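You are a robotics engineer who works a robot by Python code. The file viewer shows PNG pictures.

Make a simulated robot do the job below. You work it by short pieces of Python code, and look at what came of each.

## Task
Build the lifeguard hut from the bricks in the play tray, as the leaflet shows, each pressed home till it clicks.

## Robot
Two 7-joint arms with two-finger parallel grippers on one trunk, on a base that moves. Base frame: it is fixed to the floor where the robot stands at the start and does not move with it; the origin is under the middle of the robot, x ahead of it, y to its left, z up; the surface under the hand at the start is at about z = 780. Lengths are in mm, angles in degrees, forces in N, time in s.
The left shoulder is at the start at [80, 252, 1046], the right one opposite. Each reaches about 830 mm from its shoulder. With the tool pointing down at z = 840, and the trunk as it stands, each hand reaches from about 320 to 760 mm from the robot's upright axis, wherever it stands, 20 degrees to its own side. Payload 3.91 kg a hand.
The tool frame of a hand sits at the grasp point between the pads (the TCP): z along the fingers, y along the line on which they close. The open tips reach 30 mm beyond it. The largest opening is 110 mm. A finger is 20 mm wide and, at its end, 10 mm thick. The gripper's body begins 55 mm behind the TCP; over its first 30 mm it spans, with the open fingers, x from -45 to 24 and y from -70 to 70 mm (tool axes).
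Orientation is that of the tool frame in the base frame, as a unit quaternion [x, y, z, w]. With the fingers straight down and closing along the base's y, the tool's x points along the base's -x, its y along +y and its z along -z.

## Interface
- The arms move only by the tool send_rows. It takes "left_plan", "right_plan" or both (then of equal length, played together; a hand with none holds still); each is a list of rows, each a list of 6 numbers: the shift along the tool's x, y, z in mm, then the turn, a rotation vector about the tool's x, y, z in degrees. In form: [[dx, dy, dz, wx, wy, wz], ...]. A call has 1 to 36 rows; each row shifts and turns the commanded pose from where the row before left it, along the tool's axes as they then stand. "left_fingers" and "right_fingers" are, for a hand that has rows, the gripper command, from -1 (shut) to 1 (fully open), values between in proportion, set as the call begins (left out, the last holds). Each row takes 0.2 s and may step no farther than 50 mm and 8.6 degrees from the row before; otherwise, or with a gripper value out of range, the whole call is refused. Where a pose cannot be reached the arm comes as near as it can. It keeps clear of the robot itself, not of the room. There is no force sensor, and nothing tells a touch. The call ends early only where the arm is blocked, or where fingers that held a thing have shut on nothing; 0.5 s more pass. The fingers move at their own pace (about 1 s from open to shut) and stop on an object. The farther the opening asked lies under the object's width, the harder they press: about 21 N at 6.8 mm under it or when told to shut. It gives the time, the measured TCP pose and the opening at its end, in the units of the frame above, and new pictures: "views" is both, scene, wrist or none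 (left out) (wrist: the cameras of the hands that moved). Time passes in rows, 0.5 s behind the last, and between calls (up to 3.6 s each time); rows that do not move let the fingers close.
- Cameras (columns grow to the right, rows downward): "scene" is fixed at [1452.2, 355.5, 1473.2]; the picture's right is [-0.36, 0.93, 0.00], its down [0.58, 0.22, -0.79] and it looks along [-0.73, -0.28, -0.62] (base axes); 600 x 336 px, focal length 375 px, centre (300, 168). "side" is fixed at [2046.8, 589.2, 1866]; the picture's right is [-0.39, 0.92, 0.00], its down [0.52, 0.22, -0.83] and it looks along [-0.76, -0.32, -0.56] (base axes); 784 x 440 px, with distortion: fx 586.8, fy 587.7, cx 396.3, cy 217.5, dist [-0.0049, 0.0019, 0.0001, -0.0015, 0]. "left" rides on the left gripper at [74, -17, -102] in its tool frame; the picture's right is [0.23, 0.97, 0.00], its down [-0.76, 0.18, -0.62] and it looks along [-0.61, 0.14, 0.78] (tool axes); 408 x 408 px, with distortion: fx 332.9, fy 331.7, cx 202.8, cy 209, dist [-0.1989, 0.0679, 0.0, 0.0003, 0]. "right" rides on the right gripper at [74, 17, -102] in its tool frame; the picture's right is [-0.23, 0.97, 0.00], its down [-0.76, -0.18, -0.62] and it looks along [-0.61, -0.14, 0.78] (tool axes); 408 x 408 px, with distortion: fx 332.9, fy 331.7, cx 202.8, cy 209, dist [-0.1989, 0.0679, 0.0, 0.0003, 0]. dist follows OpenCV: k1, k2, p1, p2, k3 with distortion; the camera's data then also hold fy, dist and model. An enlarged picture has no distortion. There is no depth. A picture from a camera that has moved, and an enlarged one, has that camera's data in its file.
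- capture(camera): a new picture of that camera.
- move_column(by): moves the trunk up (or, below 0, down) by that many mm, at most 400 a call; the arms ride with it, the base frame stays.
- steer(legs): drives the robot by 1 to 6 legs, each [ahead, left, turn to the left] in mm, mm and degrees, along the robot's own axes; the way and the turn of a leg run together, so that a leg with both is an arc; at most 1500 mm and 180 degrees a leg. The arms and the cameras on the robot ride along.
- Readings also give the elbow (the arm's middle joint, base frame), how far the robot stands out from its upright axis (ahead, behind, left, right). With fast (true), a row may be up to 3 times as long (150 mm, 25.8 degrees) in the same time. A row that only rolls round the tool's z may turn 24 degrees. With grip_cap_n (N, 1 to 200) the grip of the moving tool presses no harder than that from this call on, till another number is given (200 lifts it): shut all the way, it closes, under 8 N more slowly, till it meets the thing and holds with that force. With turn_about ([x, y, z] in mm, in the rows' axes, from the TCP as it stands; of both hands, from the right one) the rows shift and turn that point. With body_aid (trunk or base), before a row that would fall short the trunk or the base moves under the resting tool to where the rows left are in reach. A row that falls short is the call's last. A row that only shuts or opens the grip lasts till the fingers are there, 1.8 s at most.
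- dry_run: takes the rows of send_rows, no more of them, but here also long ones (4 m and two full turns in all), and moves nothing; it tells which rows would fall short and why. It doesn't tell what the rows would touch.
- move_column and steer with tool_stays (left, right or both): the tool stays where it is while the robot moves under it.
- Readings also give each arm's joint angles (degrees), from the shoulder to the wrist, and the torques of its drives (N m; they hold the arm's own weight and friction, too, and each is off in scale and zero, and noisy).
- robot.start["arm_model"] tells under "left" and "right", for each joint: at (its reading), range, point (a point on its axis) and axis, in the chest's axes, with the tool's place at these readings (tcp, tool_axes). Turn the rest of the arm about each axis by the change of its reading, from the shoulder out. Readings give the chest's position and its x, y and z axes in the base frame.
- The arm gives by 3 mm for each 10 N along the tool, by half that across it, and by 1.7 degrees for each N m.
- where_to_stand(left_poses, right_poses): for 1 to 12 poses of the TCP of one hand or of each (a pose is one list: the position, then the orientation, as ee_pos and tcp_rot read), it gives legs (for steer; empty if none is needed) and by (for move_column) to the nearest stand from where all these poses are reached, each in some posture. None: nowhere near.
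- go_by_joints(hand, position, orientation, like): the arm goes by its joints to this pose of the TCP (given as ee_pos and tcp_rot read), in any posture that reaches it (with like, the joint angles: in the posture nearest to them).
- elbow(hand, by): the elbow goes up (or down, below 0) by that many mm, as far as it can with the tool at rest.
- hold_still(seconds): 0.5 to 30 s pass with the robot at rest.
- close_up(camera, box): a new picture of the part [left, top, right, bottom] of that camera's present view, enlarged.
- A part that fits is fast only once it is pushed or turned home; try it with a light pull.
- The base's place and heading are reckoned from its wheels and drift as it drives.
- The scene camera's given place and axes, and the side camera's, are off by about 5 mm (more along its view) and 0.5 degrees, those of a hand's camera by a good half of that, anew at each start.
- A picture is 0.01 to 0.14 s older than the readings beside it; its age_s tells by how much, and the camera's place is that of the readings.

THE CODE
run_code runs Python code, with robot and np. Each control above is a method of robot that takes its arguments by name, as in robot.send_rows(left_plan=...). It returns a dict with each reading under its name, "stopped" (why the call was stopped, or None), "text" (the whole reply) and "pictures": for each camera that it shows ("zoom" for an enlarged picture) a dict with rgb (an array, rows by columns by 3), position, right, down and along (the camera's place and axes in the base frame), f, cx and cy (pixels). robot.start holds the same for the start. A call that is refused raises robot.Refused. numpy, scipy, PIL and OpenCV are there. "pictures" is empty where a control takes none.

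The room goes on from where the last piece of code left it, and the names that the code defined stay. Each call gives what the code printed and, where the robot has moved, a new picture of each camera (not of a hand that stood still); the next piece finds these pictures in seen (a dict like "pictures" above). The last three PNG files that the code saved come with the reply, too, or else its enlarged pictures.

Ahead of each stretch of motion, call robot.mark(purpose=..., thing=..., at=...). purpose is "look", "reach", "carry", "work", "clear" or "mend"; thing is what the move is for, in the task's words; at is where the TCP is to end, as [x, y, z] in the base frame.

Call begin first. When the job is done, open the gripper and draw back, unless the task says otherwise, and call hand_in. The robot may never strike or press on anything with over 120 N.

Request:
begin()

```text
The code runs in /workdir/runs/start0.
clock: 0.0
left_ee_pos: [355.4, 86.7, 1071.3]
left_tcp_rot: [-0.001, 1.0, 0.0, 0.0]
left_finger_gap: 110.0
left_joint angles: [133.5, 23.0, -59.4, 116.9, -63.7, 115.2, -77.4]
left_joint torques: [14.2, 0.87, 6.44, -2.3, 0.02, 0.11, 0.07]
left_elbow: [387.4, 357.1, 1116.8]
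right_ee_pos: [370.8, -222.3, 1067.1]
right_tcp_rot: [0.001, 1.0, 0.001, 0.001]
right_finger_gap: 110.1
right_joint angles: [136.5, 49.6, -62.8, 122.6, -60.3, 115.2, -98.1]
right_joint torques: [11.25, -1.46, 6.28, -2.7, 0.18, -0.04, -0.2]
right_elbow: [306.8, -491.0, 1111.9]
trunk travel left (down, up): [-307.0, 207.0]
robot x, y, heading: [-0.8, -0.8, -0.1]
stands out: [457.0, 314.0, 430.0, 562.0]
chest position: [61.5, 0.4, 1056.2]
chest axes: [[0.8366, 0.0, -0.5478], [0.0, 1.0, 0.0], [0.5478, 0.0, 0.8366]]
at 0 s; pictures: scene, right, left, side
```

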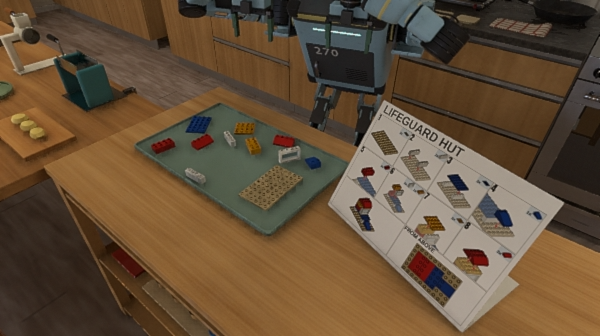

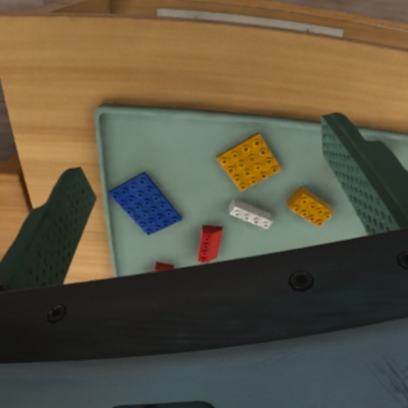

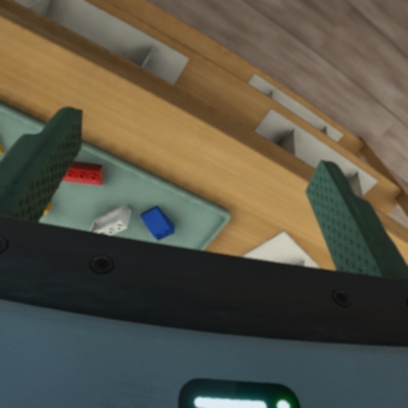

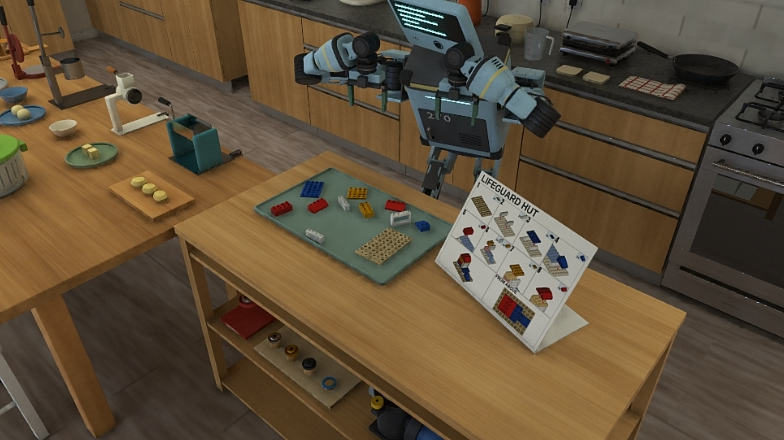

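```python
from PIL import Image
import cv2
def save(p,name,scale=1):
    im=Image.fromarray(np.asarray(p['rgb'] if isinstance(p,dict) else p).astype(np.uint8))
    if scale!=1: im=im.resize((int(im.width*scale),int(im.height*scale)),Image.LANCZOS)
    im.save(name)
r=robot.close_up(camera='scene',box=[320,90,570,336])
print(r['text']); z=r['pictures']['zoom']; print({k:(v if k!='rgb' else v.shape) for k,v in z.items()})
save(z,'leaf.png')
r=robot.close_up(camera='scene',box=[125,90,355,245]); z2=r['pictures']['zoom']; save(z2,'tray.png')
print(robot.start.keys())
print(robot.start['arm_model'])
```

```text
1.37 times; it has an f, cx and cy of its own
{'position': array([1452.2,  355.5, 1473.2]), 'right': array([-0.362 ,  0.9322,  0.    ]), 'down': array([ 0.5764,  0.2238, -0.7859]), 'along': array([-0.7326, -0.2845, -0.6183]), 'f': 512.7, 'cx': 190.2, 'cy': 106.5, 'age_s': 0.08, 'rgb': (336, 600, 3)}
dict_keys(['stopped', 'text', 'clock', 'left_ee_pos', 'left_tcp_rot', 'left_finger_gap', 'left_joint angles', 'left_joint torques', 'left_elbow', 'right_ee_pos', 'right_tcp_rot', 'right_finger_gap', 'right_joint angles', 'right_joint torques', 'right_elbow', 'trunk travel left (down, up)', 'robot x, y, heading', 'stands out', 'chest position', 'chest axes', 'pictures', 'arm_model'])
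{'left': {'at': [133.55, 23.01, -59.39, 116.9, -63.67, 115.16, -77.42], 'range': [[-66.0, 170.0], [-23.0, 147.0], [-147.0, 147.0], [2.0, 144.0], [-164.0, 164.0], [-115.0, 115.0], [-172.0, 172.0]], 'point': [[20.0, 182.0, 0.0], [20.0, 252.0, 0.0], [86.6, 291.0, 63.3], [238.8, 358.3, 229.1], [216.2, 271.2, 278.7], [133.2, 86.6, 330.6], [163.3, 86.6, 284.6]], 'axis': [[0.0, -1.0, 0.0], [-0.689, 0.0, 0.7248], [-0.6672, -0.3908, -0.6342], [0.7372, -0.4686, -0.4867], [0.3972, 0.8833, -0.2488], [0.8169, -0.2168, 0.5346], [-0.5475, 0.0006, 0.8368]], 'slides': [False, False, False, False, False, False, False], 'tcp': [237.2, 86.5, 171.6], 'tool_axes': [[-0.8368, -0.001, -0.5475], [-0.0005, 1.0, -0.0011], [0.5475, -0.0006, -0.8368]]}, 'right': {'at': [136.46, 49.62, -62.82, 122.62, -60.31, 115.16, -98.11], 'range': [[-66.0, 170.0], [-23.0, 147.0], [-147.0, 147.0], [2.0, 144.0], [-164.0, 164.0], [-115.0, 115.0], [-172.0, 172.0]], 'point': [[20.0, -182.0, 0.0], [20.0, -252.0, 0.0], [64.6, -328.1, 46.9], [172.6, -488.2, 180.4], [173.7, -410.1, 247.2], [147.3, -222.9, 336.1], [177.4, -222.9, 290.1]], 'axis': [[0.0, -1.0, 0.0], [0.7248, 0.0, -0.6889], [0.4463, -0.7618, 0.4696], [-0.8845, -0.2959, 0.3606], [-0.1262, 0.896, 0.4256], [-0.8282, 0.1409, -0.5423], [0.5478, 0.0001, -0.8366]], 'slides': [False, False, False, False, False, False, False], 'tcp': [251.4, -222.9, 177.1], 'tool_axes': [[-0.8366, -0.0001, -0.5478], [-0.0001, 1.0, 0.0], [0.5478, 0.0001, -0.8366]]}}
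at 0 s; pictures: leaf.png, tray.png
```

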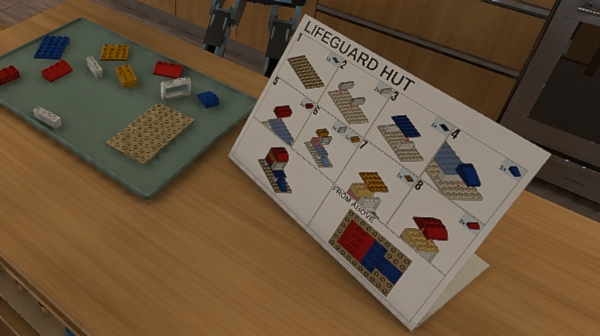

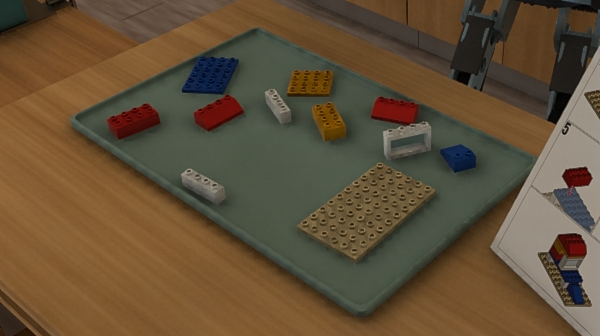

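```python
def cam_of(p): return {k:(np.array(p[k],float) if k in('position','right','down','along') else p[k]) for k in p if k!='rgb'}
sc=robot.start['pictures']['scene']; sd=robot.start['pictures']['side']
print(cam_of(sc)); print(cam_of(sd)); print(cam_of(robot.start['pictures']['left']))
def mosaic(camera, box, S=6, W=600,H=336):
    base=robot.capture(camera=camera)['pictures'][camera]
    f0,cx0,cy0=base['f'],base['cx'],base['cy']
    x0,y0,x1,y1=box
    out=np.zeros((int((y1-y0)*S),int((x1-x0)*S),3),np.float32); wt=np.zeros(out.shape[:2],np.float32)
    h,w=base['rgb'].shape[:2]
    bw,bh=w/6,h/6
    nx=int(np.ceil((x1-x0)/(bw*0.9))); ny=int(np.ceil((y1-y0)/(bh*0.9)))
    xs=np.linspace(x0,max(x0,x1-bw),nx); ys=np.linspace(y0,max(y0,y1-bh),ny)
    F=f0*S; CX=(cx0-x0)*S; CY=(cy0-y0)*S
    for xx in xs:
        for yy in ys:
            z=robot.close_up(camera=camera,box=[float(xx),float(yy),float(xx+bw),float(yy+bh)])['pictures']['zoom']
            k=F/z['f']
            M=np.array([[k,0,CX-k*z['cx']],[0,k,CY-k*z['cy']]])
            im=cv2.warpAffine(z['rgb'].astype(np.float32),M,(out.shape[1],out.shape[0]),flags=cv2.INTER_CUBIC)
            m=np.zeros(z['rgb'].shape[:2],np.float32); m[2:-2,2:-2]=1
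            m=cv2.warpAffine(m,M,(out.shape[1],out.shape[0]),flags=cv2.INTER_LINEAR)
            out+=im*m[...,None]; wt+=m
    out/=np.maximum(wt,1e-6)[...,None]
    return dict(rgb=np.clip(out,0,255).astype(np.uint8),position=np.array(z['position']),right=np.array(z['right']),down=np.array(z['down']),along=np.array(z['along']),f=F,cx=CX,cy=CY)
ML=mosaic('scene',[322,94,570,336])
print(ML['rgb'].shape)
save(ML,'leafm.png')
```

```text
{'position': array([1452.2,  355.5, 1473.2]), 'right': array([-0.362 ,  0.9322,  0.    ]), 'down': array([ 0.5764,  0.2238, -0.7859]), 'along': array([-0.7326, -0.2845, -0.6183]), 'f': 375.4, 'cx': 300.0, 'cy': 168.0, 'age_s': 0.08}
{'position': array([2046.8,  589.2, 1866. ]), 'right': array([-0.3886,  0.9214,  0.    ]), 'down': array([ 0.5176,  0.2183, -0.8273]), 'along': array([-0.7623, -0.3215, -0.5618]), 'f': 586.8, 'cx': 396.3, 'cy': 217.5, 'fy': 587.7, 'dist': array([-0.0049,  0.0019,  0.0001, -0.0015,  0.    ]), 'model': 'radial', 'age_s': 0.104}
{'position': array([ 282.7,   69.1, 1173.1]), 'right': array([-0.23  ,  0.9732, -0.0011]), 'down': array([0.7612, 0.1806, 0.6229]), 'along': array([ 0.6063,  0.1424, -0.7824]), 'f': 332.9, 'cx': 202.8, 'cy': 209.0, 'fy': 331.7, 'dist': array([-0.1989,  0.0679,  0.    ,  0.0003,  0.    ]), 'model': 'radial', 'age_s': 0.018}
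(1452, 1488, 3)
at 0 s; pictures: leafm.png
```

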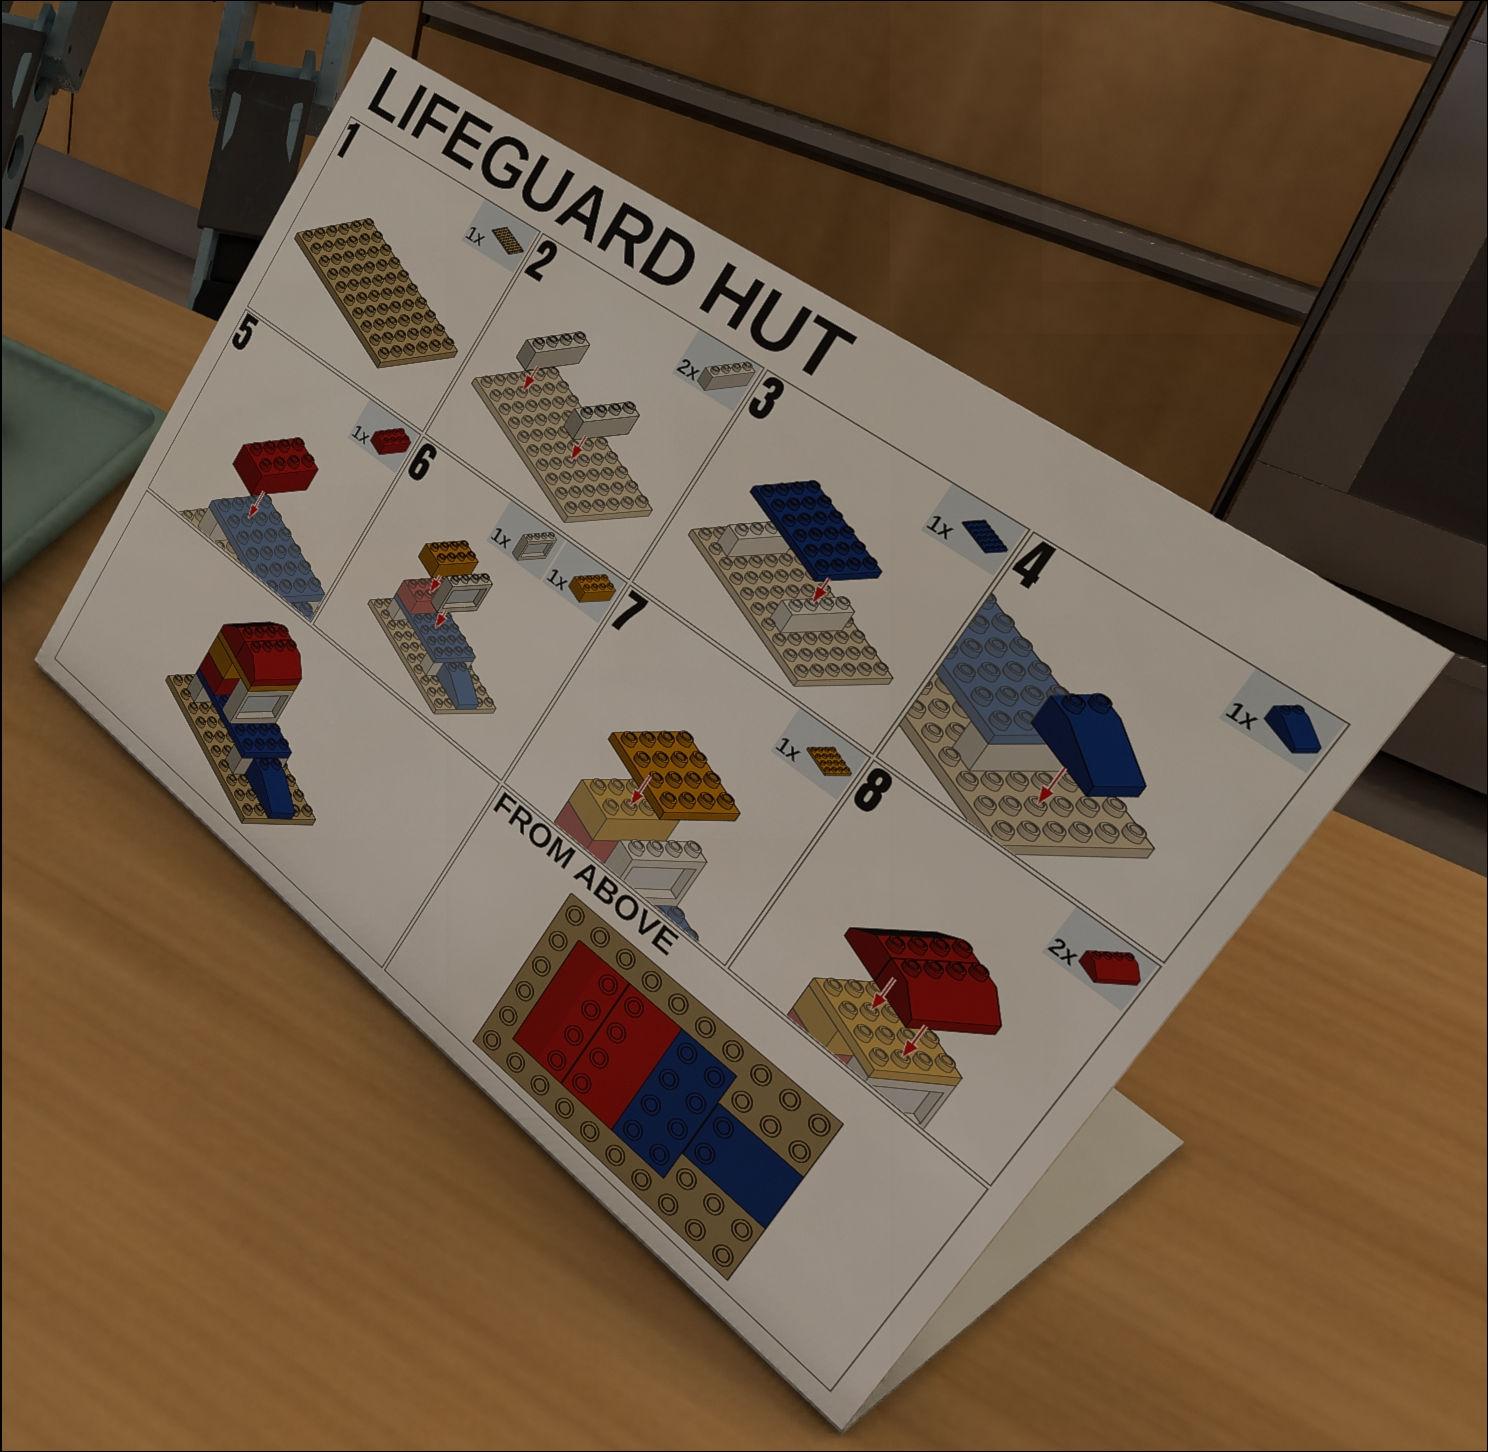

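```python
src=np.float32([[373,37],[1455,653],[842,1432],[35,660]]); W,H=2400,1700
Hm=cv2.getPerspectiveTransform(src,np.float32([[0,0],[W,0],[W,H],[0,H]]))
L=cv2.warpPerspective(ML['rgb'],Hm,(W,H),flags=cv2.INTER_CUBIC)
L=np.clip(L.astype(float)*1.7,0,255)
save(L[130:650,:1250],'l1.png',1.3); save(L[130:650,1150:],'l2.png',1.3); save(L[600:1150,:1250],'l3.png',1.3)
```

```text
at 0 s; pictures: l1.png, l2.png, l3.png
```

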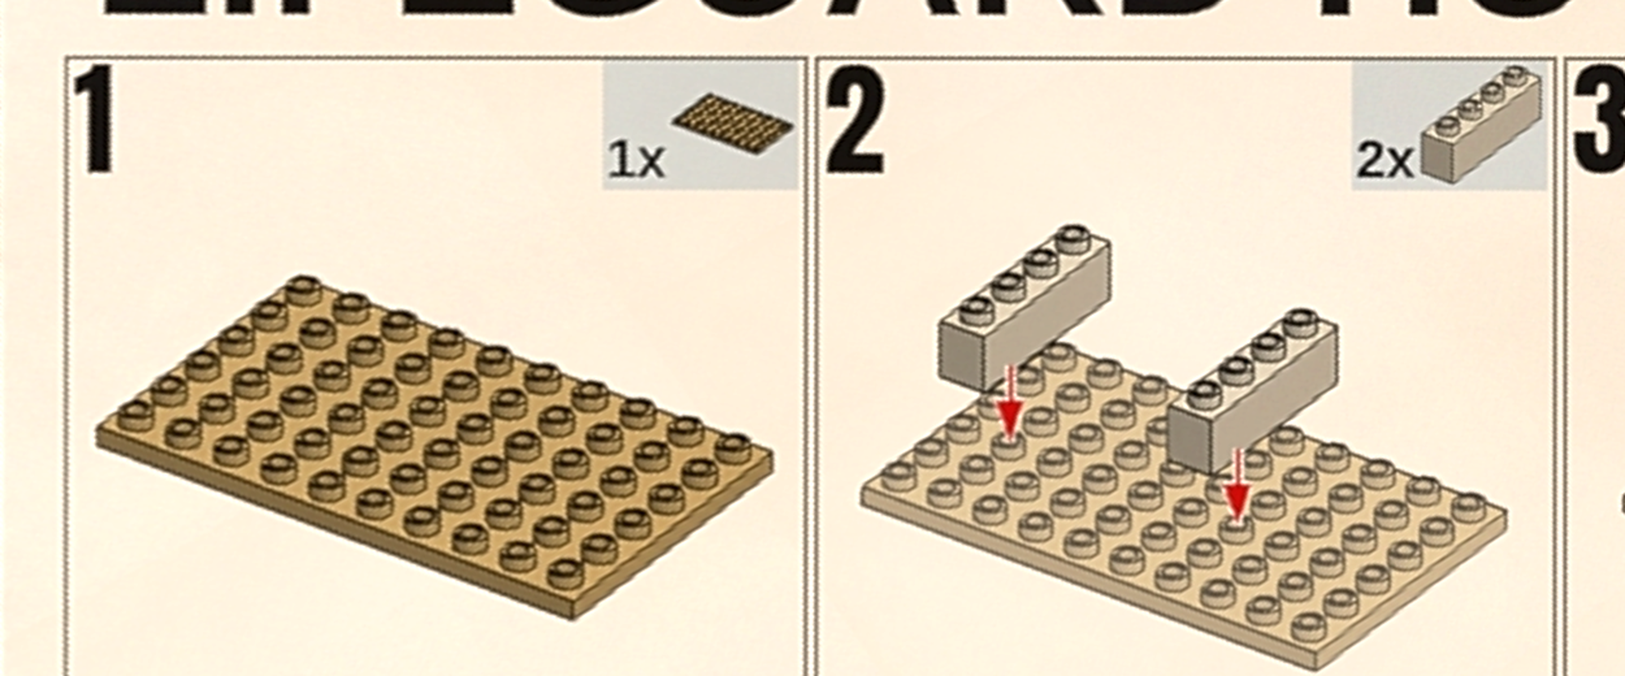

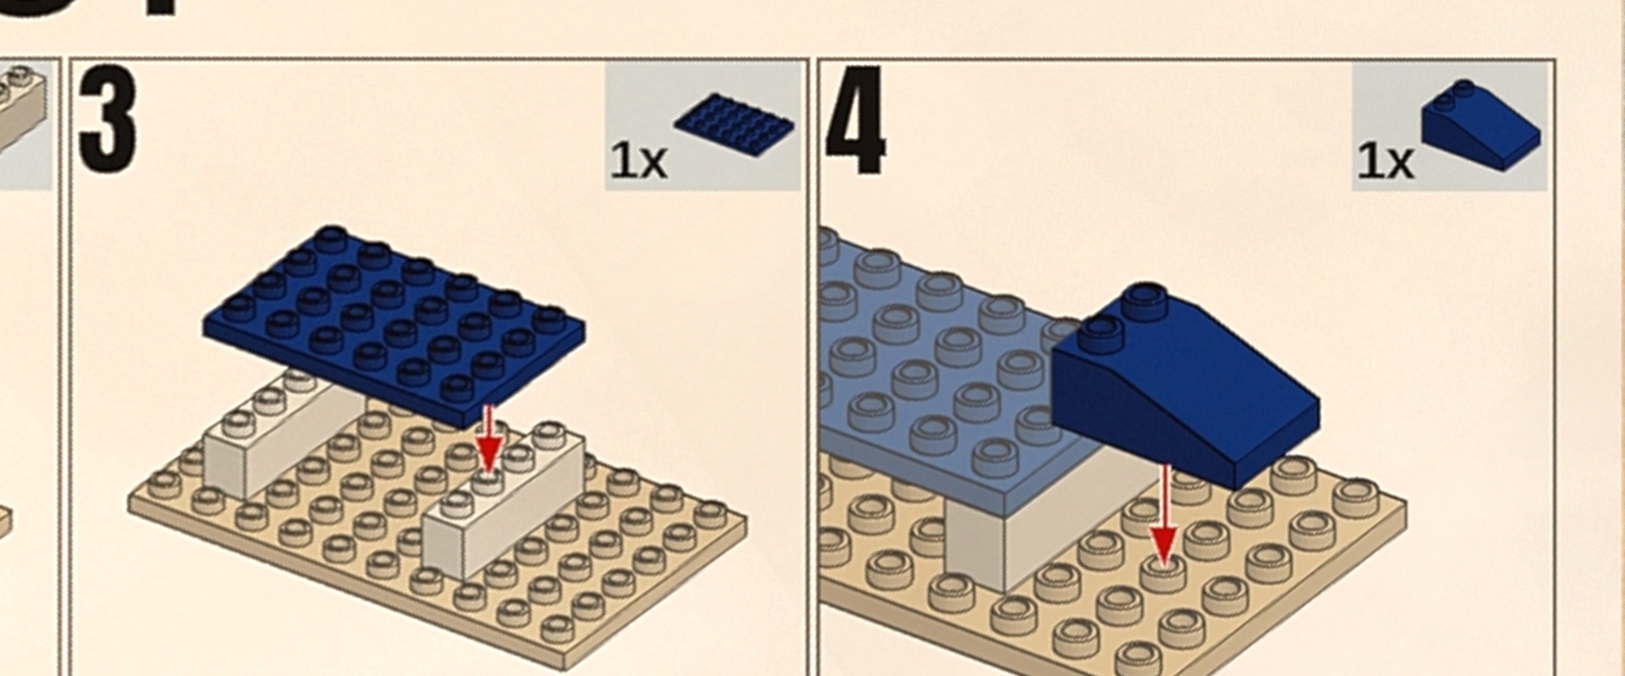

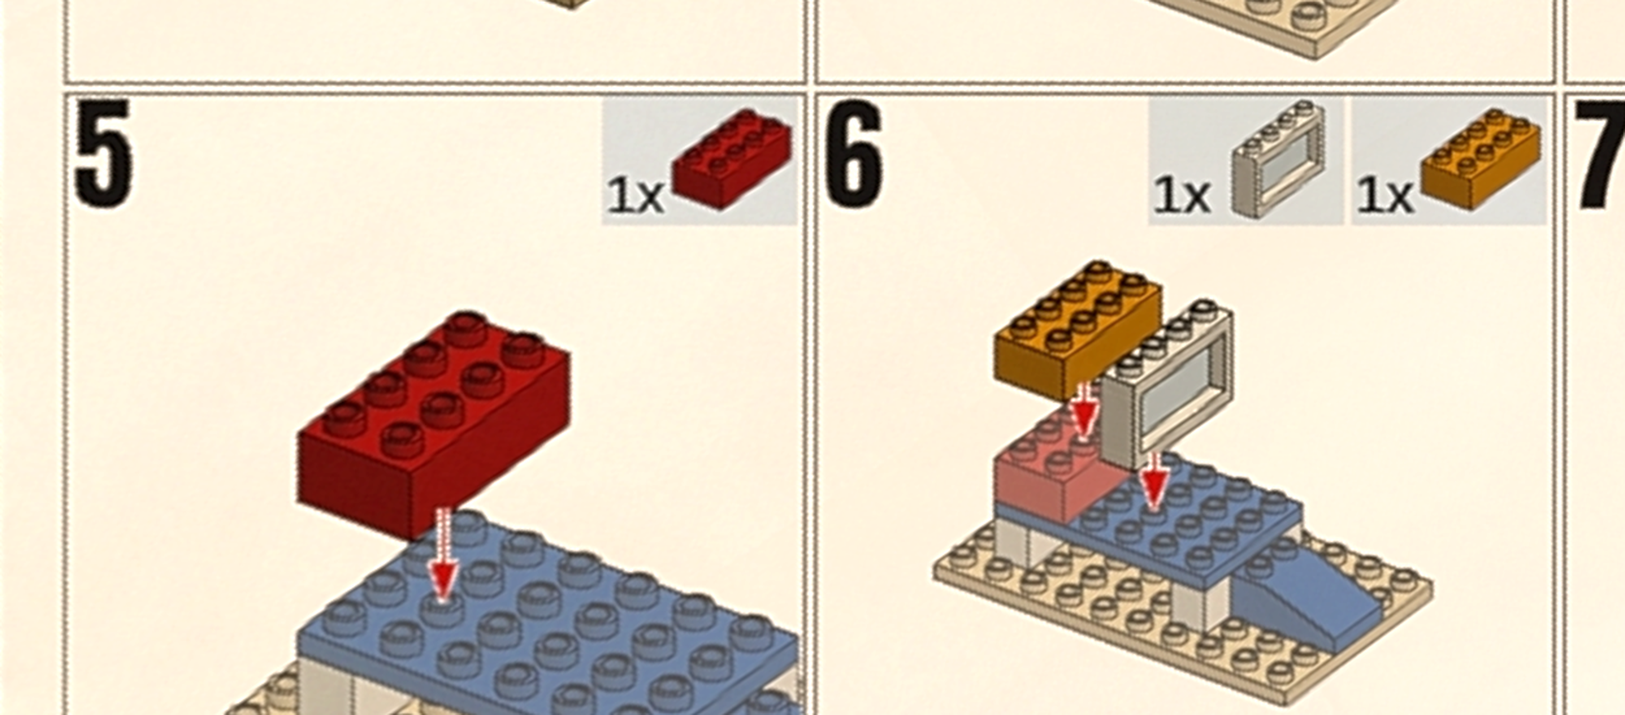

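```python
save(L[600:1150,1150:],'l4.png',1.3); save(L[1050:,200:2200],'l5.png',0.9)
MT=mosaic('scene',[128,95,352,240]); save(np.clip(MT['rgb']*1.4,0,255),'traym.png')
```

```text
at 0 s; pictures: l4.png, l5.png, traym.png
```

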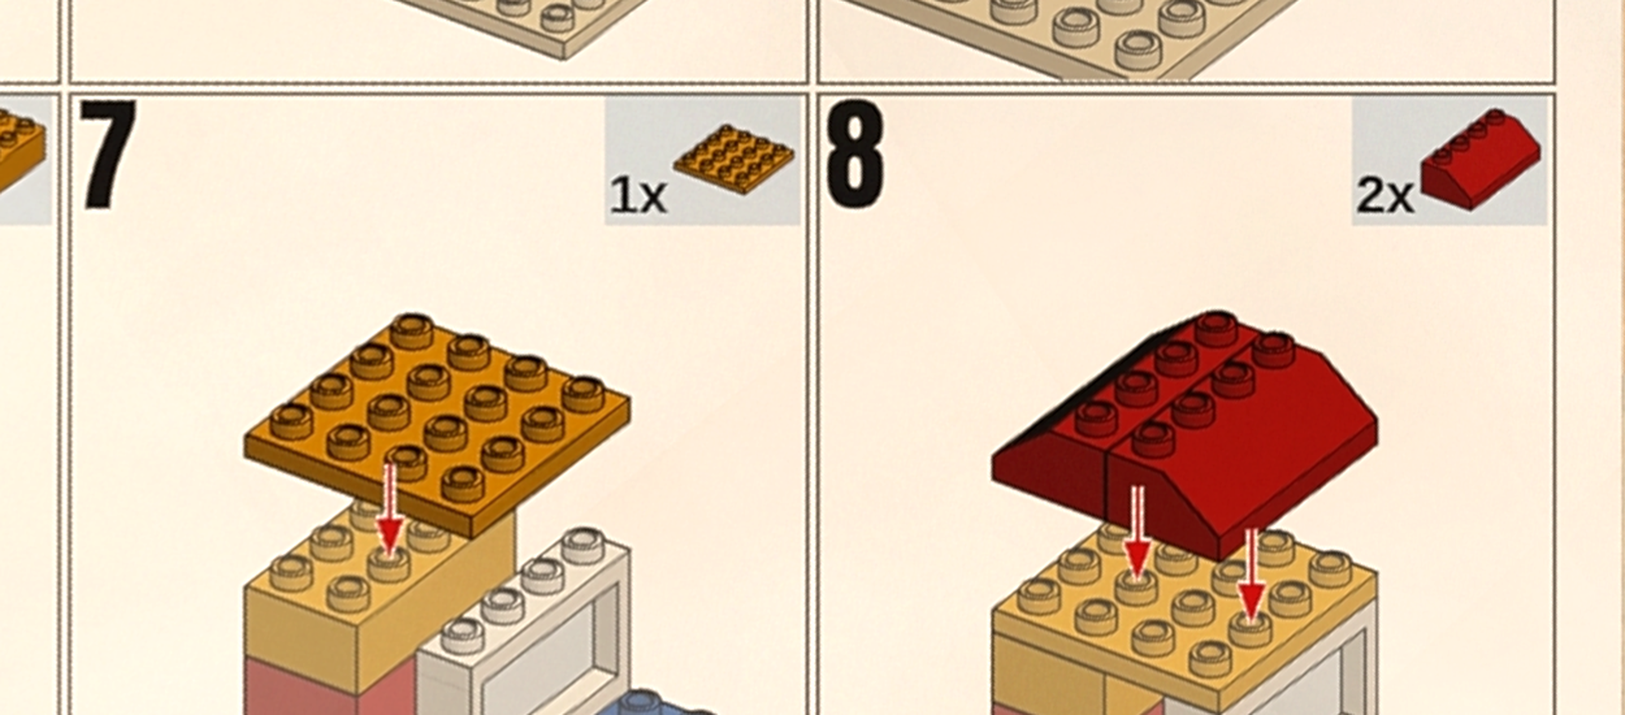

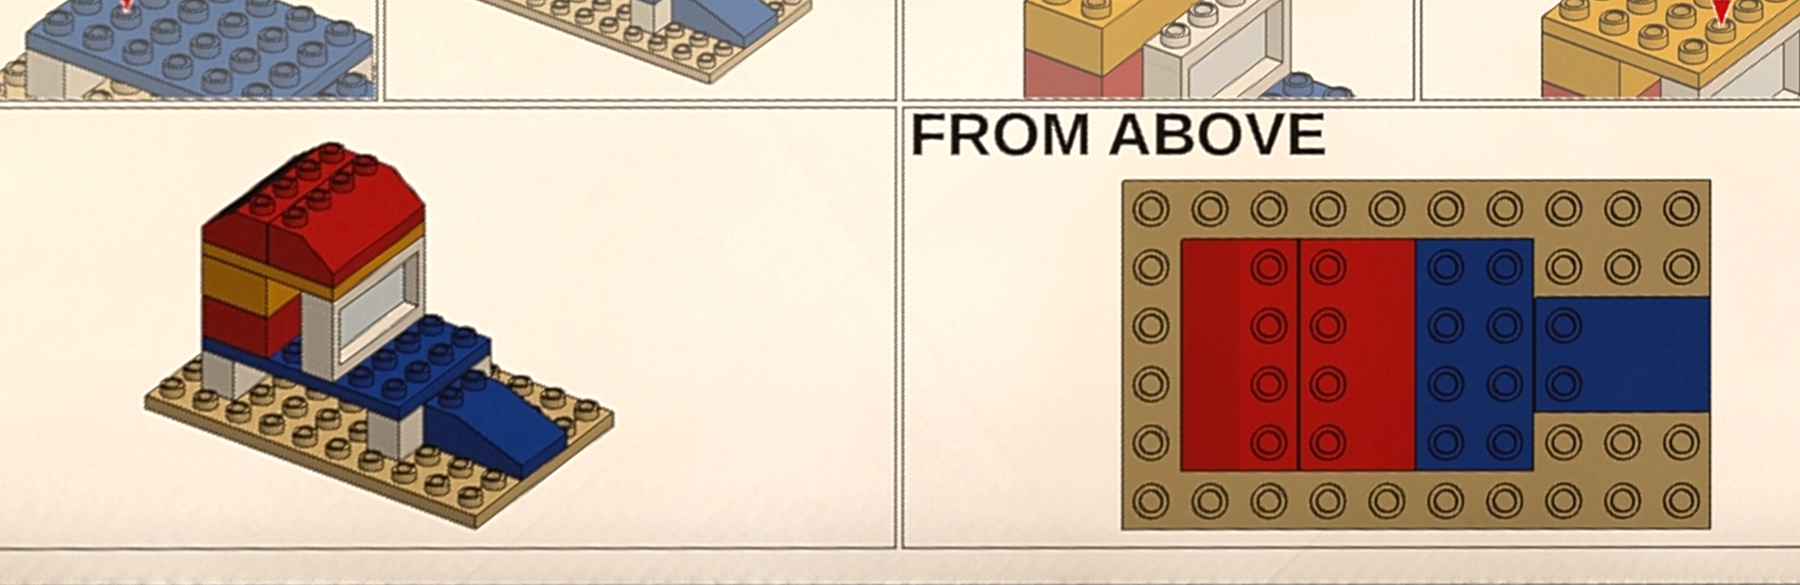

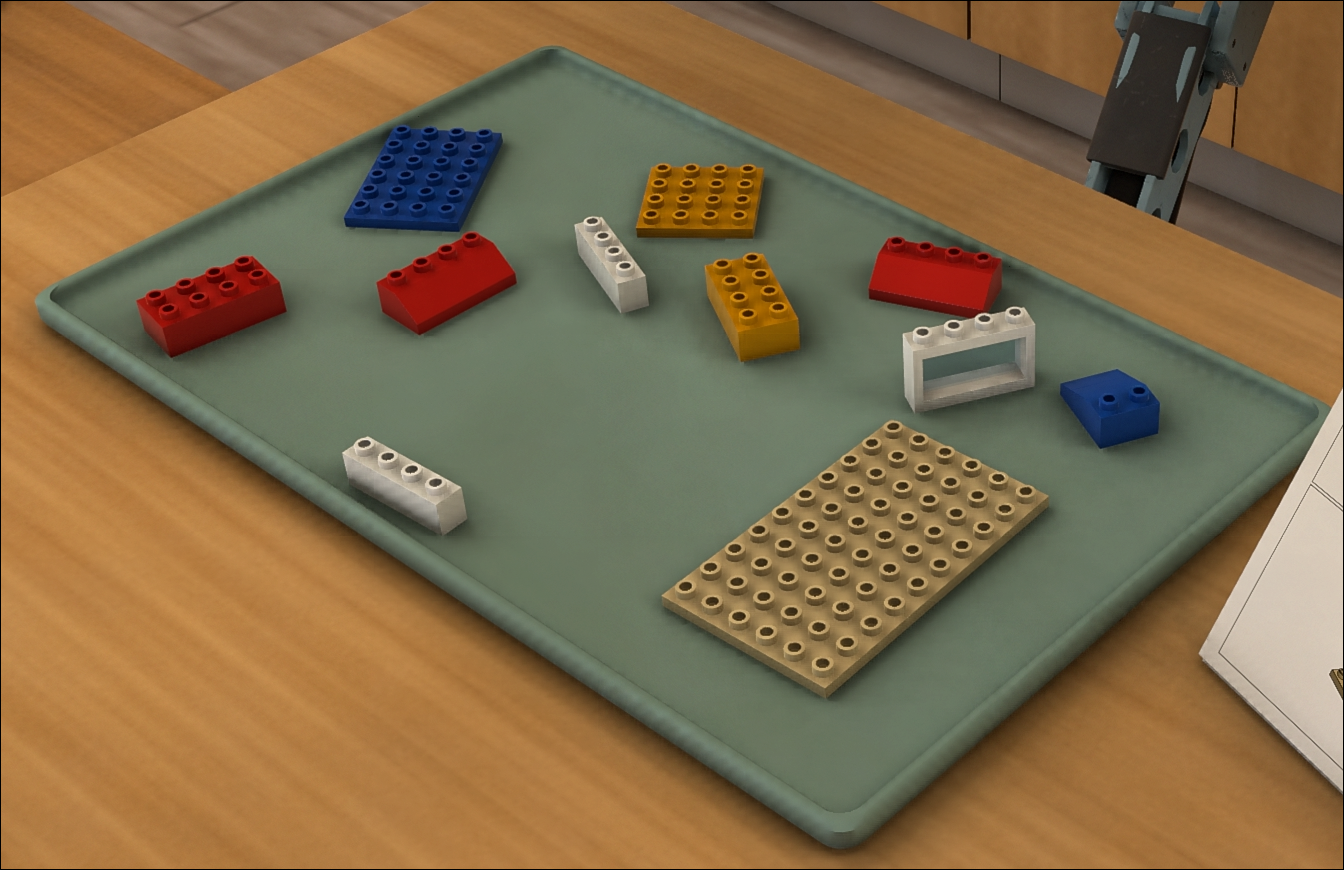

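```python
import time
t=time.time()
MS=mosaic('side',[250,160,455,290]); save(np.clip(MS['rgb']*1.4,0,255),'sidem.png')
print(time.time()-t)
MR=mosaic('right',[85,95,408,290]); save(np.clip(MR['rgb']*1.3,0,255),'rightm.png')
MLh=mosaic('left',[0,130,245,265]); save(np.clip(MLh['rgb']*1.3,0,255),'leftm.png')
print(time.time()-t)
for m in (MS,MR,MLh): print(cam_of(m))
```

```text
3.118145227432251
16.76832675933838
{'position': array([2046.8,  589.2, 1866. ]), 'right': array([-0.3886,  0.9214,  0.    ]), 'down': array([ 0.5176,  0.2183, -0.8273]), 'along': array([-0.7623, -0.3215, -0.5618]), 'f': 3520.7999999999997, 'cx': 877.8000000000001, 'cy': 345.0}
{'position': array([ 297.4, -204.4, 1170.4]), 'right': array([ 2.279e-01,  9.737e-01, -6.000e-04]), 'down': array([ 0.7622, -0.1781,  0.6224]), 'along': array([ 0.6059, -0.1424, -0.7827]), 'f': 1997.3999999999999, 'cx': 706.8000000000001, 'cy': 684.0}
{'position': array([ 282.7,   69.1, 1173.1]), 'right': array([-0.23  ,  0.9732, -0.0011]), 'down': array([0.7612, 0.1806, 0.6229]), 'along': array([ 0.6063,  0.1424, -0.7824]), 'f': 1997.3999999999999, 'cx': 1216.8000000000002, 'cy': 474.0}
at 0 s; pictures: sidem.png, rightm.png, leftm.png
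```

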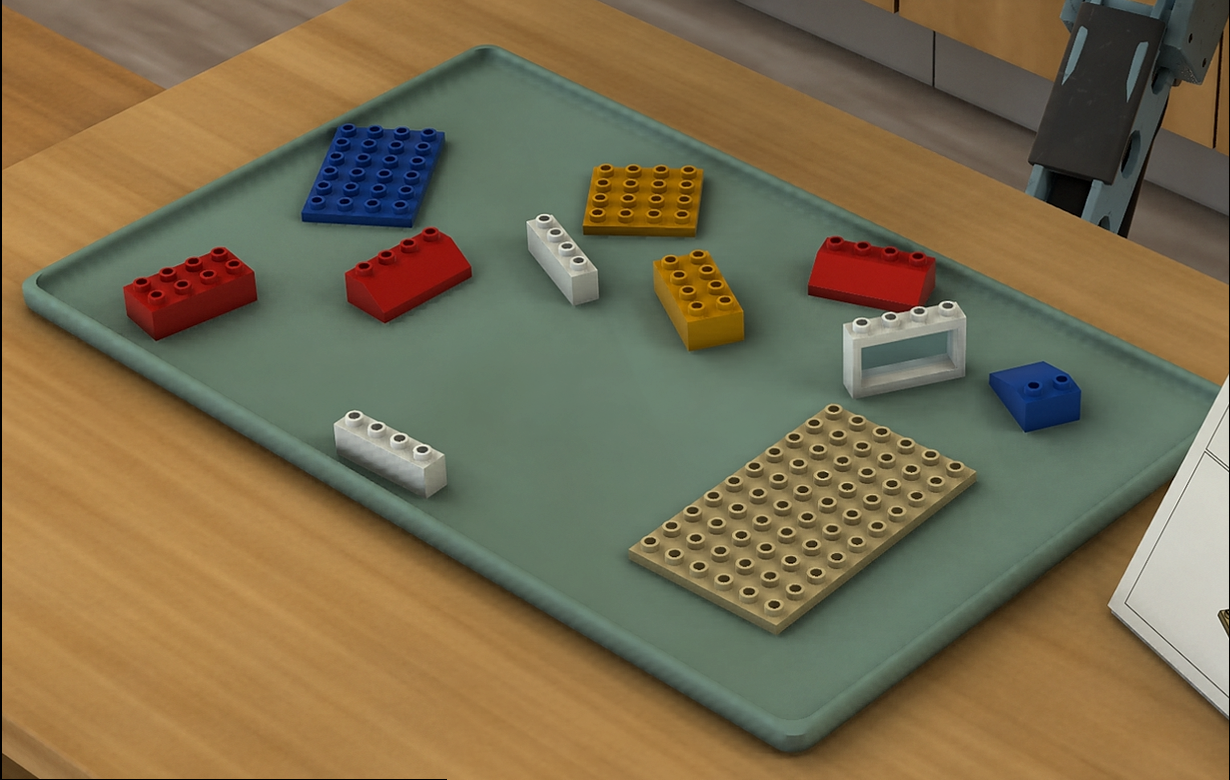

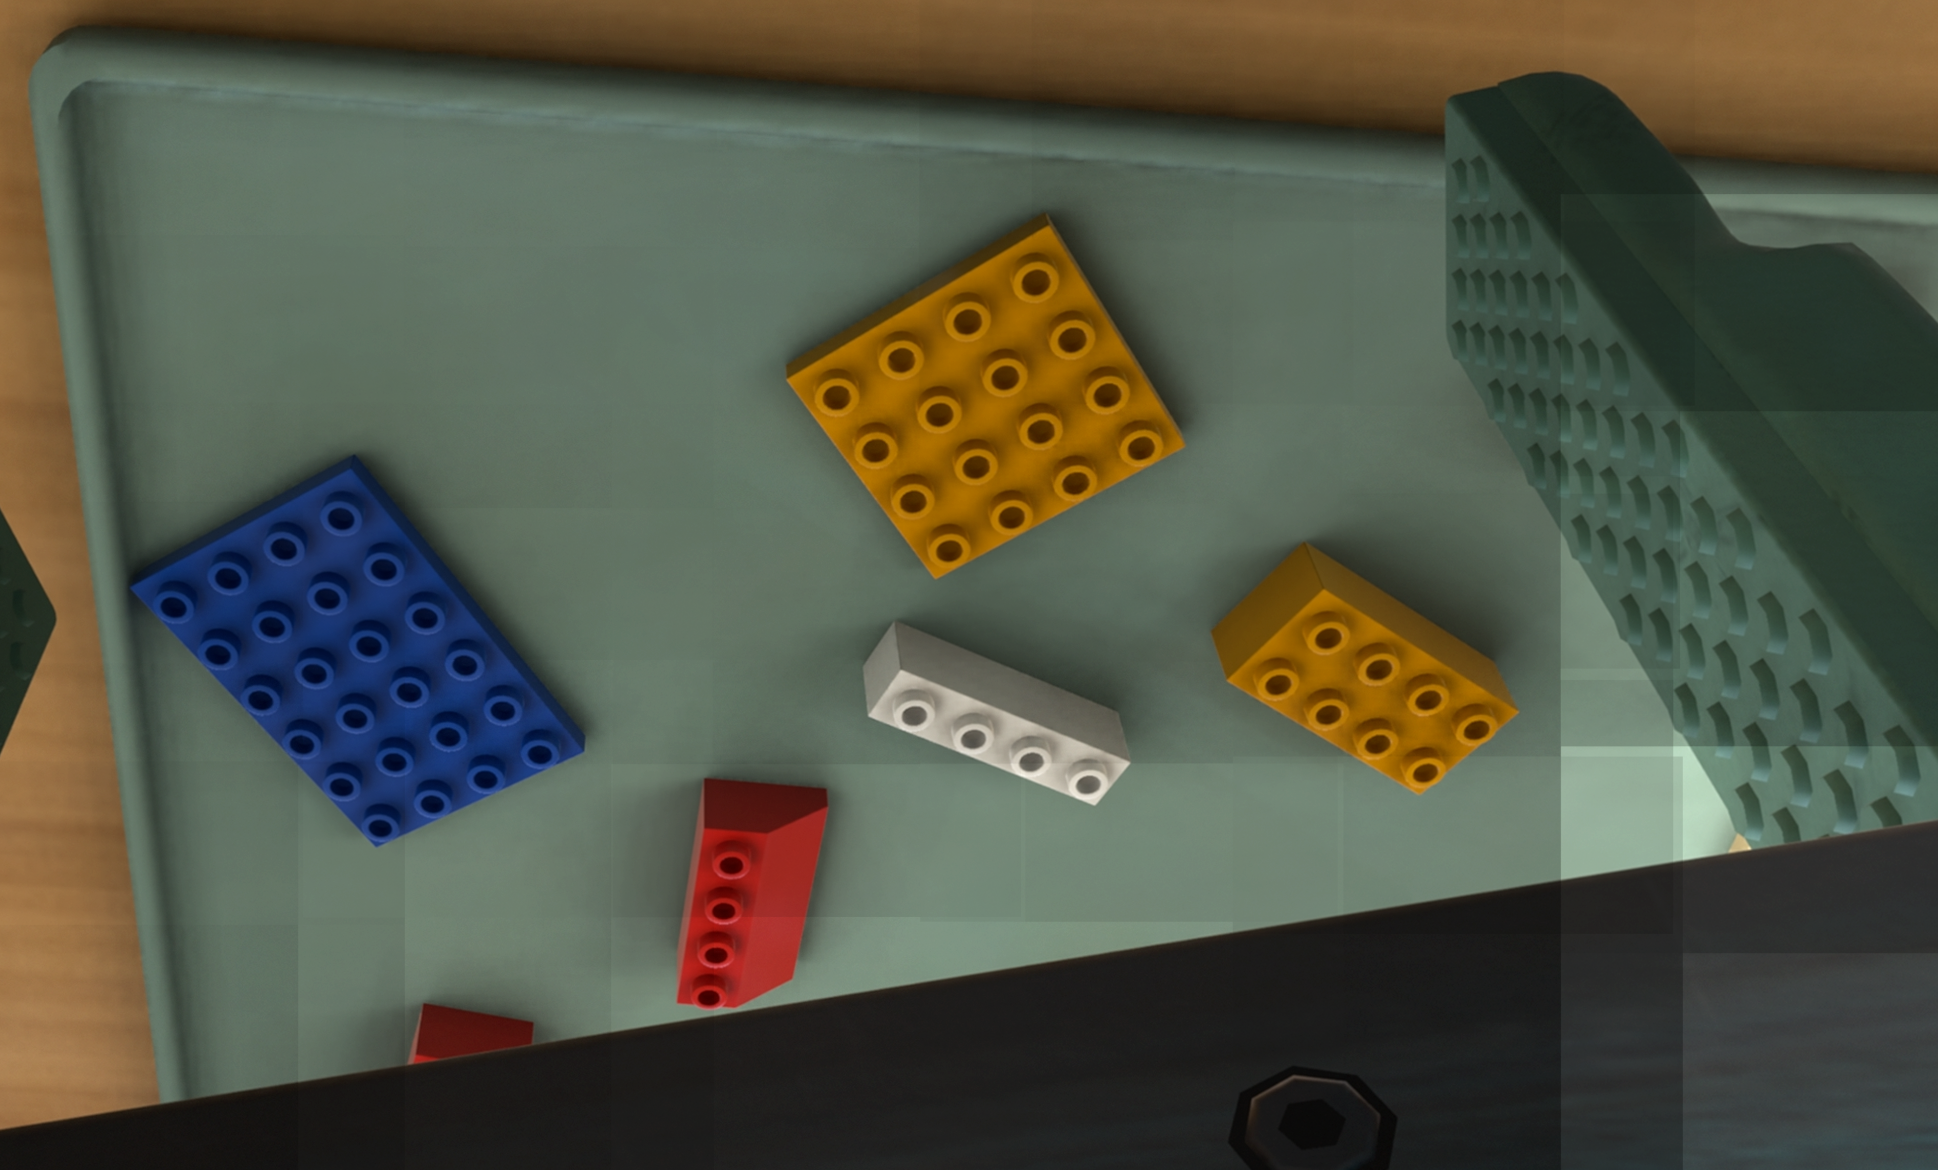

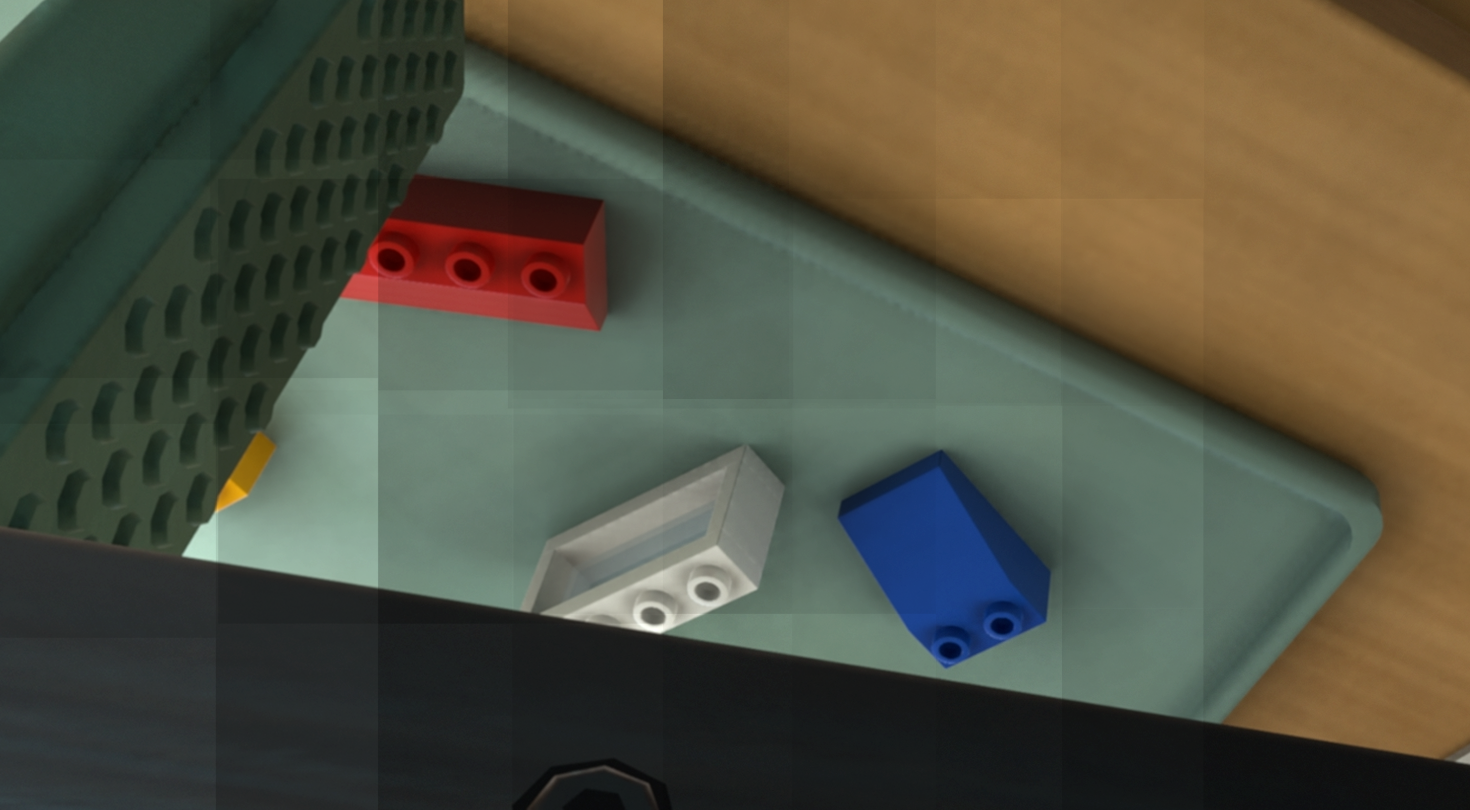

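```python
from scipy.spatial.transform import Rotation as Rot
from scipy.optimize import least_squares, minimize
from scipy import ndimage as ndi
def orth(R):
    u,_,vt=np.linalg.svd(R); return u@vt
def camR(c): return orth(np.array([c['right'],c['down'],c['along']],float).T)
def proj(c,P,R=None,t=None):
    R=camR(c) if R is None else R; t=np.array(c['position']) if t is None else t
    q=(np.atleast_2d(P)-t)@R
    return np.c_[c['f']*q[:,0]/q[:,2]+c['cx']-0.5, c['f']*q[:,1]/q[:,2]+c['cy']-0.5]
def ray(c,uv,R=None):
    R=camR(c) if R is None else R
    uv=np.atleast_2d(uv).astype(float)
    return np.c_[(uv[:,0]+.5-c['cx'])/c['f'],(uv[:,1]+.5-c['cy'])/c['f'],np.ones(len(uv))]@R.T
def onz(c,uv,z,R=None,t=None):
    d=ray(c,uv,R); t=np.array(c['position']) if t is None else t
    return t+d*((z-t[2])/d[:,2])[:,None]
def tri(obs):
    A=np.zeros((3,3));b=np.zeros(3)
    for c,uv in obs:
        d=ray(c,uv)[0]; d/=np.linalg.norm(d); M=np.eye(3)-np.outer(d,d); A+=M; b+=M@np.array(c['position'])
    return np.linalg.solve(A,b)
# yellow plate corners
for a,b in [((663,168),(837,397)),((748,168),(1036,282)),((739,215),(1141,447)),((651,214),(949,550)),((402,129),(173,607)),((484,132),(341,518)),((446,208),(540,753)),((361,204),(380,827))]:
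    P=tri([(MT,a),(MR,b)]); print(P.round(1), (proj(MT,P)-a).round(1),(proj(MR,P)-b).round(1))
for a,b in [((1108,398),(950,650)),((1139,391),(1002,625)),((983,257),(543,279)),((1015,312),(707,590))]:
    P=tri([(MT,a),(MLh,b)]); print(P.round(1), (proj(MT,P)-a).round(1),(proj(MLh,P)-b).round(1))
B=onz(MT,[(893,428), (1026,491), (822,663), (685,586)],793); print(B, np.linalg.norm(B[0]-B[1])/5, np.linalg.norm(B[2]-B[1])/9)
```

```text
[ 511.2 -229.1  808.6] [[5.2 1.2]] [[-11.2   8.8]]
[ 493.8 -185.   808.9] [[4.4 0.5]] [[-10.2   7.6]]
[ 538.  -168.2  807.8] [[4.6 0.5]] [[-9.8  7. ]]
[ 555.2 -212.5  808. ] [[5.6 1.2]] [[-11.1   8.5]]
[ 531.1 -386.4  809.4] [[7.3 4. ]] [[-15.5  13.6]]
[ 516.6 -340.9  809.6] [[7.  3.2]] [[-14.9  12.9]]
[ 592.2 -317.9  808.2] [[7.4 3.3]] [[-13.5  11.9]]
[ 606.4 -363.1  808.4] [[7.4 4. ]] [[-13.2  12.2]]
[630.5  79.8 815.3] [[7.2 1.7]] [[-14.6   1.3]]
[619.3  91.3 815. ] [[6.3 1.3]] [[-12.9   0.9]]
[542.2 -21.  816.8] [[7.3 3.1]] [[-20.4   2.4]]
[606.2  22.1 834.8] [[7.4 2.6]] [[-17.3   2.4]]
[[663.85565312 -23.59782641 793.        ]
 [685.45308539  54.94704537 793.        ]
 [826.42029365  15.11248775 793.        ]
 [803.67828152 -63.85122327 793.        ]] 16.292017631120093 16.276373009680157
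at 0 s; pictures: none, as the robot has not moved
```

```python
PITCH=16.0; HB=19.2; HP=6.4; HS=4.0
# local x = model u, local y = model v ; slopes go down toward +x
def grid(nu,nv,us=None):
    return np.array([[(i-(nu-1)/2),(j-(nv-1)/2)] for i in (range(nu) if us is None else us) for j in range(nv)],float)
PARTS={
 'base':dict(nu=10,nv=6,h=HP),'wA':dict(nu=1,nv=4,h=HB),'wB':dict(nu=1,nv=4,h=HB),
 'bplate':dict(nu=6,nv=4,h=HP),'bslope':dict(nu=3,nv=2,h=HB,us=[0]),'red':dict(nu=2,nv=4,h=HB),
 'win':dict(nu=1,nv=4,h=2*HB),'yel':dict(nu=2,nv=4,h=HB),'yplate':dict(nu=4,nv=4,h=HP),
 'rsA':dict(nu=2,nv=4,h=HB,us=[0]),'rsB':dict(nu=2,nv=4,h=HB,us=[0])}
for p in PARTS.values(): p['g']=grid(p['nu'],p['nv'],p.get('us'))
def Rz(a): return Rot.from_euler('z',a,degrees=True).as_matrix()
def studs_local(n,pitch=None,hs=None):
    p=PARTS[n]; pitch=PITCH if pitch is None else pitch; hs=HS if hs is None else hs
    return np.c_[p['g']*pitch,np.full(len(p['g']),p['h']*pitch/16+hs)]
def T4(R,t):
    T=np.eye(4);T[:3,:3]=R;T[:3,3]=t;return T
def ap(T,P): return np.atleast_2d(P)@T[:3,:3].T+T[:3,3]
Z0=794.5
def ang(v): return np.degrees(np.arctan2(v[1],v[0]))
init={}
def ini(n,pts,a,b,axis):
    P=onz(MT,pts,Z0+PARTS[n]['h']+HS); yaw=ang(P[b]-P[a])-(90 if axis=='v' else 0)
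    c=P.mean(0)-Rz(yaw)@studs_local(n).mean(0); init[n]=np.array([c[0],c[1],(yaw+180)%360-180])
ini('base',[(893,428),(1026,491),(822,663),(685,586)],0,3,'u')
ini('bplate',[(402,129),(484,132),(446,208),(361,204)],0,3,'u')
ini('yplate',[(663,168),(748,168),(739,215),(651,214)],0,3,'u')
ini('wA',[(593,221),(625,266)],0,1,'v'); ini('wB',[(364,443),(436,482)],0,1,'v')
ini('yel',[(722,264),(752,258),(778,307),(748,314)],0,3,'v')
ini('red',[(155,297),(243,260),(258,274),(169,309)],0,1,'v')
ini('rsA',[(396,275),(471,237)],0,1,'v'); ini('rsB',[(897,242),(983,257)],0,1,'v')
ini('win',[(922,332),(1015,312)],0,1,'v'); ini('bslope',[(1108,398),(1139,391)],1,0,'v')
for n in init: print(n,init[n].round(1))

def patch(c,P,ex,ey,R=None,t=None,half=8,res=0.1):
    s=np.arange(-half,half+res/2,res); X,Y=np.meshgrid(s,s)
    pts=P+X.reshape(-1,1)*ex+Y.reshape(-1,1)*ey
    uv=proj(c,pts,R,t).astype(np.float32)
    return cv2.remap(c['rgb'],uv[:,0].reshape(X.shape),uv[:,1].reshape(X.shape),cv2.INTER_CUBIC)
ims=[]
for c,uv,z in [(MR,(1004,377),806),(MR,(327,598),806),(MR,(972,738),819),(MR,(723,910),819),(MLh,(467,270),819),(MT,(857,521),805),(MT,(412,470),818),(MT,(434,176),805),(MT,(198,297),818),(MS,(808,517),805)]:
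    ims.append(np.clip(patch(c,onz(c,uv,z)[0],np.array([1,0,0.]),np.array([0,1.,0]),res=0.05)*1.5,0,255))
save(np.vstack([np.hstack(ims[:5]),np.hstack(ims[5:])]),'p.png')
```

```text
base [757.2   1.9 -16.1]
bplate [ 554.3 -362.4   17.8]
yplate [ 520.  -204.6   20.8]
wA [ 601.6 -214.6  -40.5]
wB [ 799.1 -212.8  -14.7]
yel [ 609.9 -127.1  -47.1]
red [ 710.7 -388.2   64.9]
rsA [ 648.1 -286.5   69.7]
rsB [551.7 -48.5   3.9]
win [624.2   1.1  41.8]
bslope [ 616.2   72.5 -138.5]
at 0 s; pictures: p.png
```

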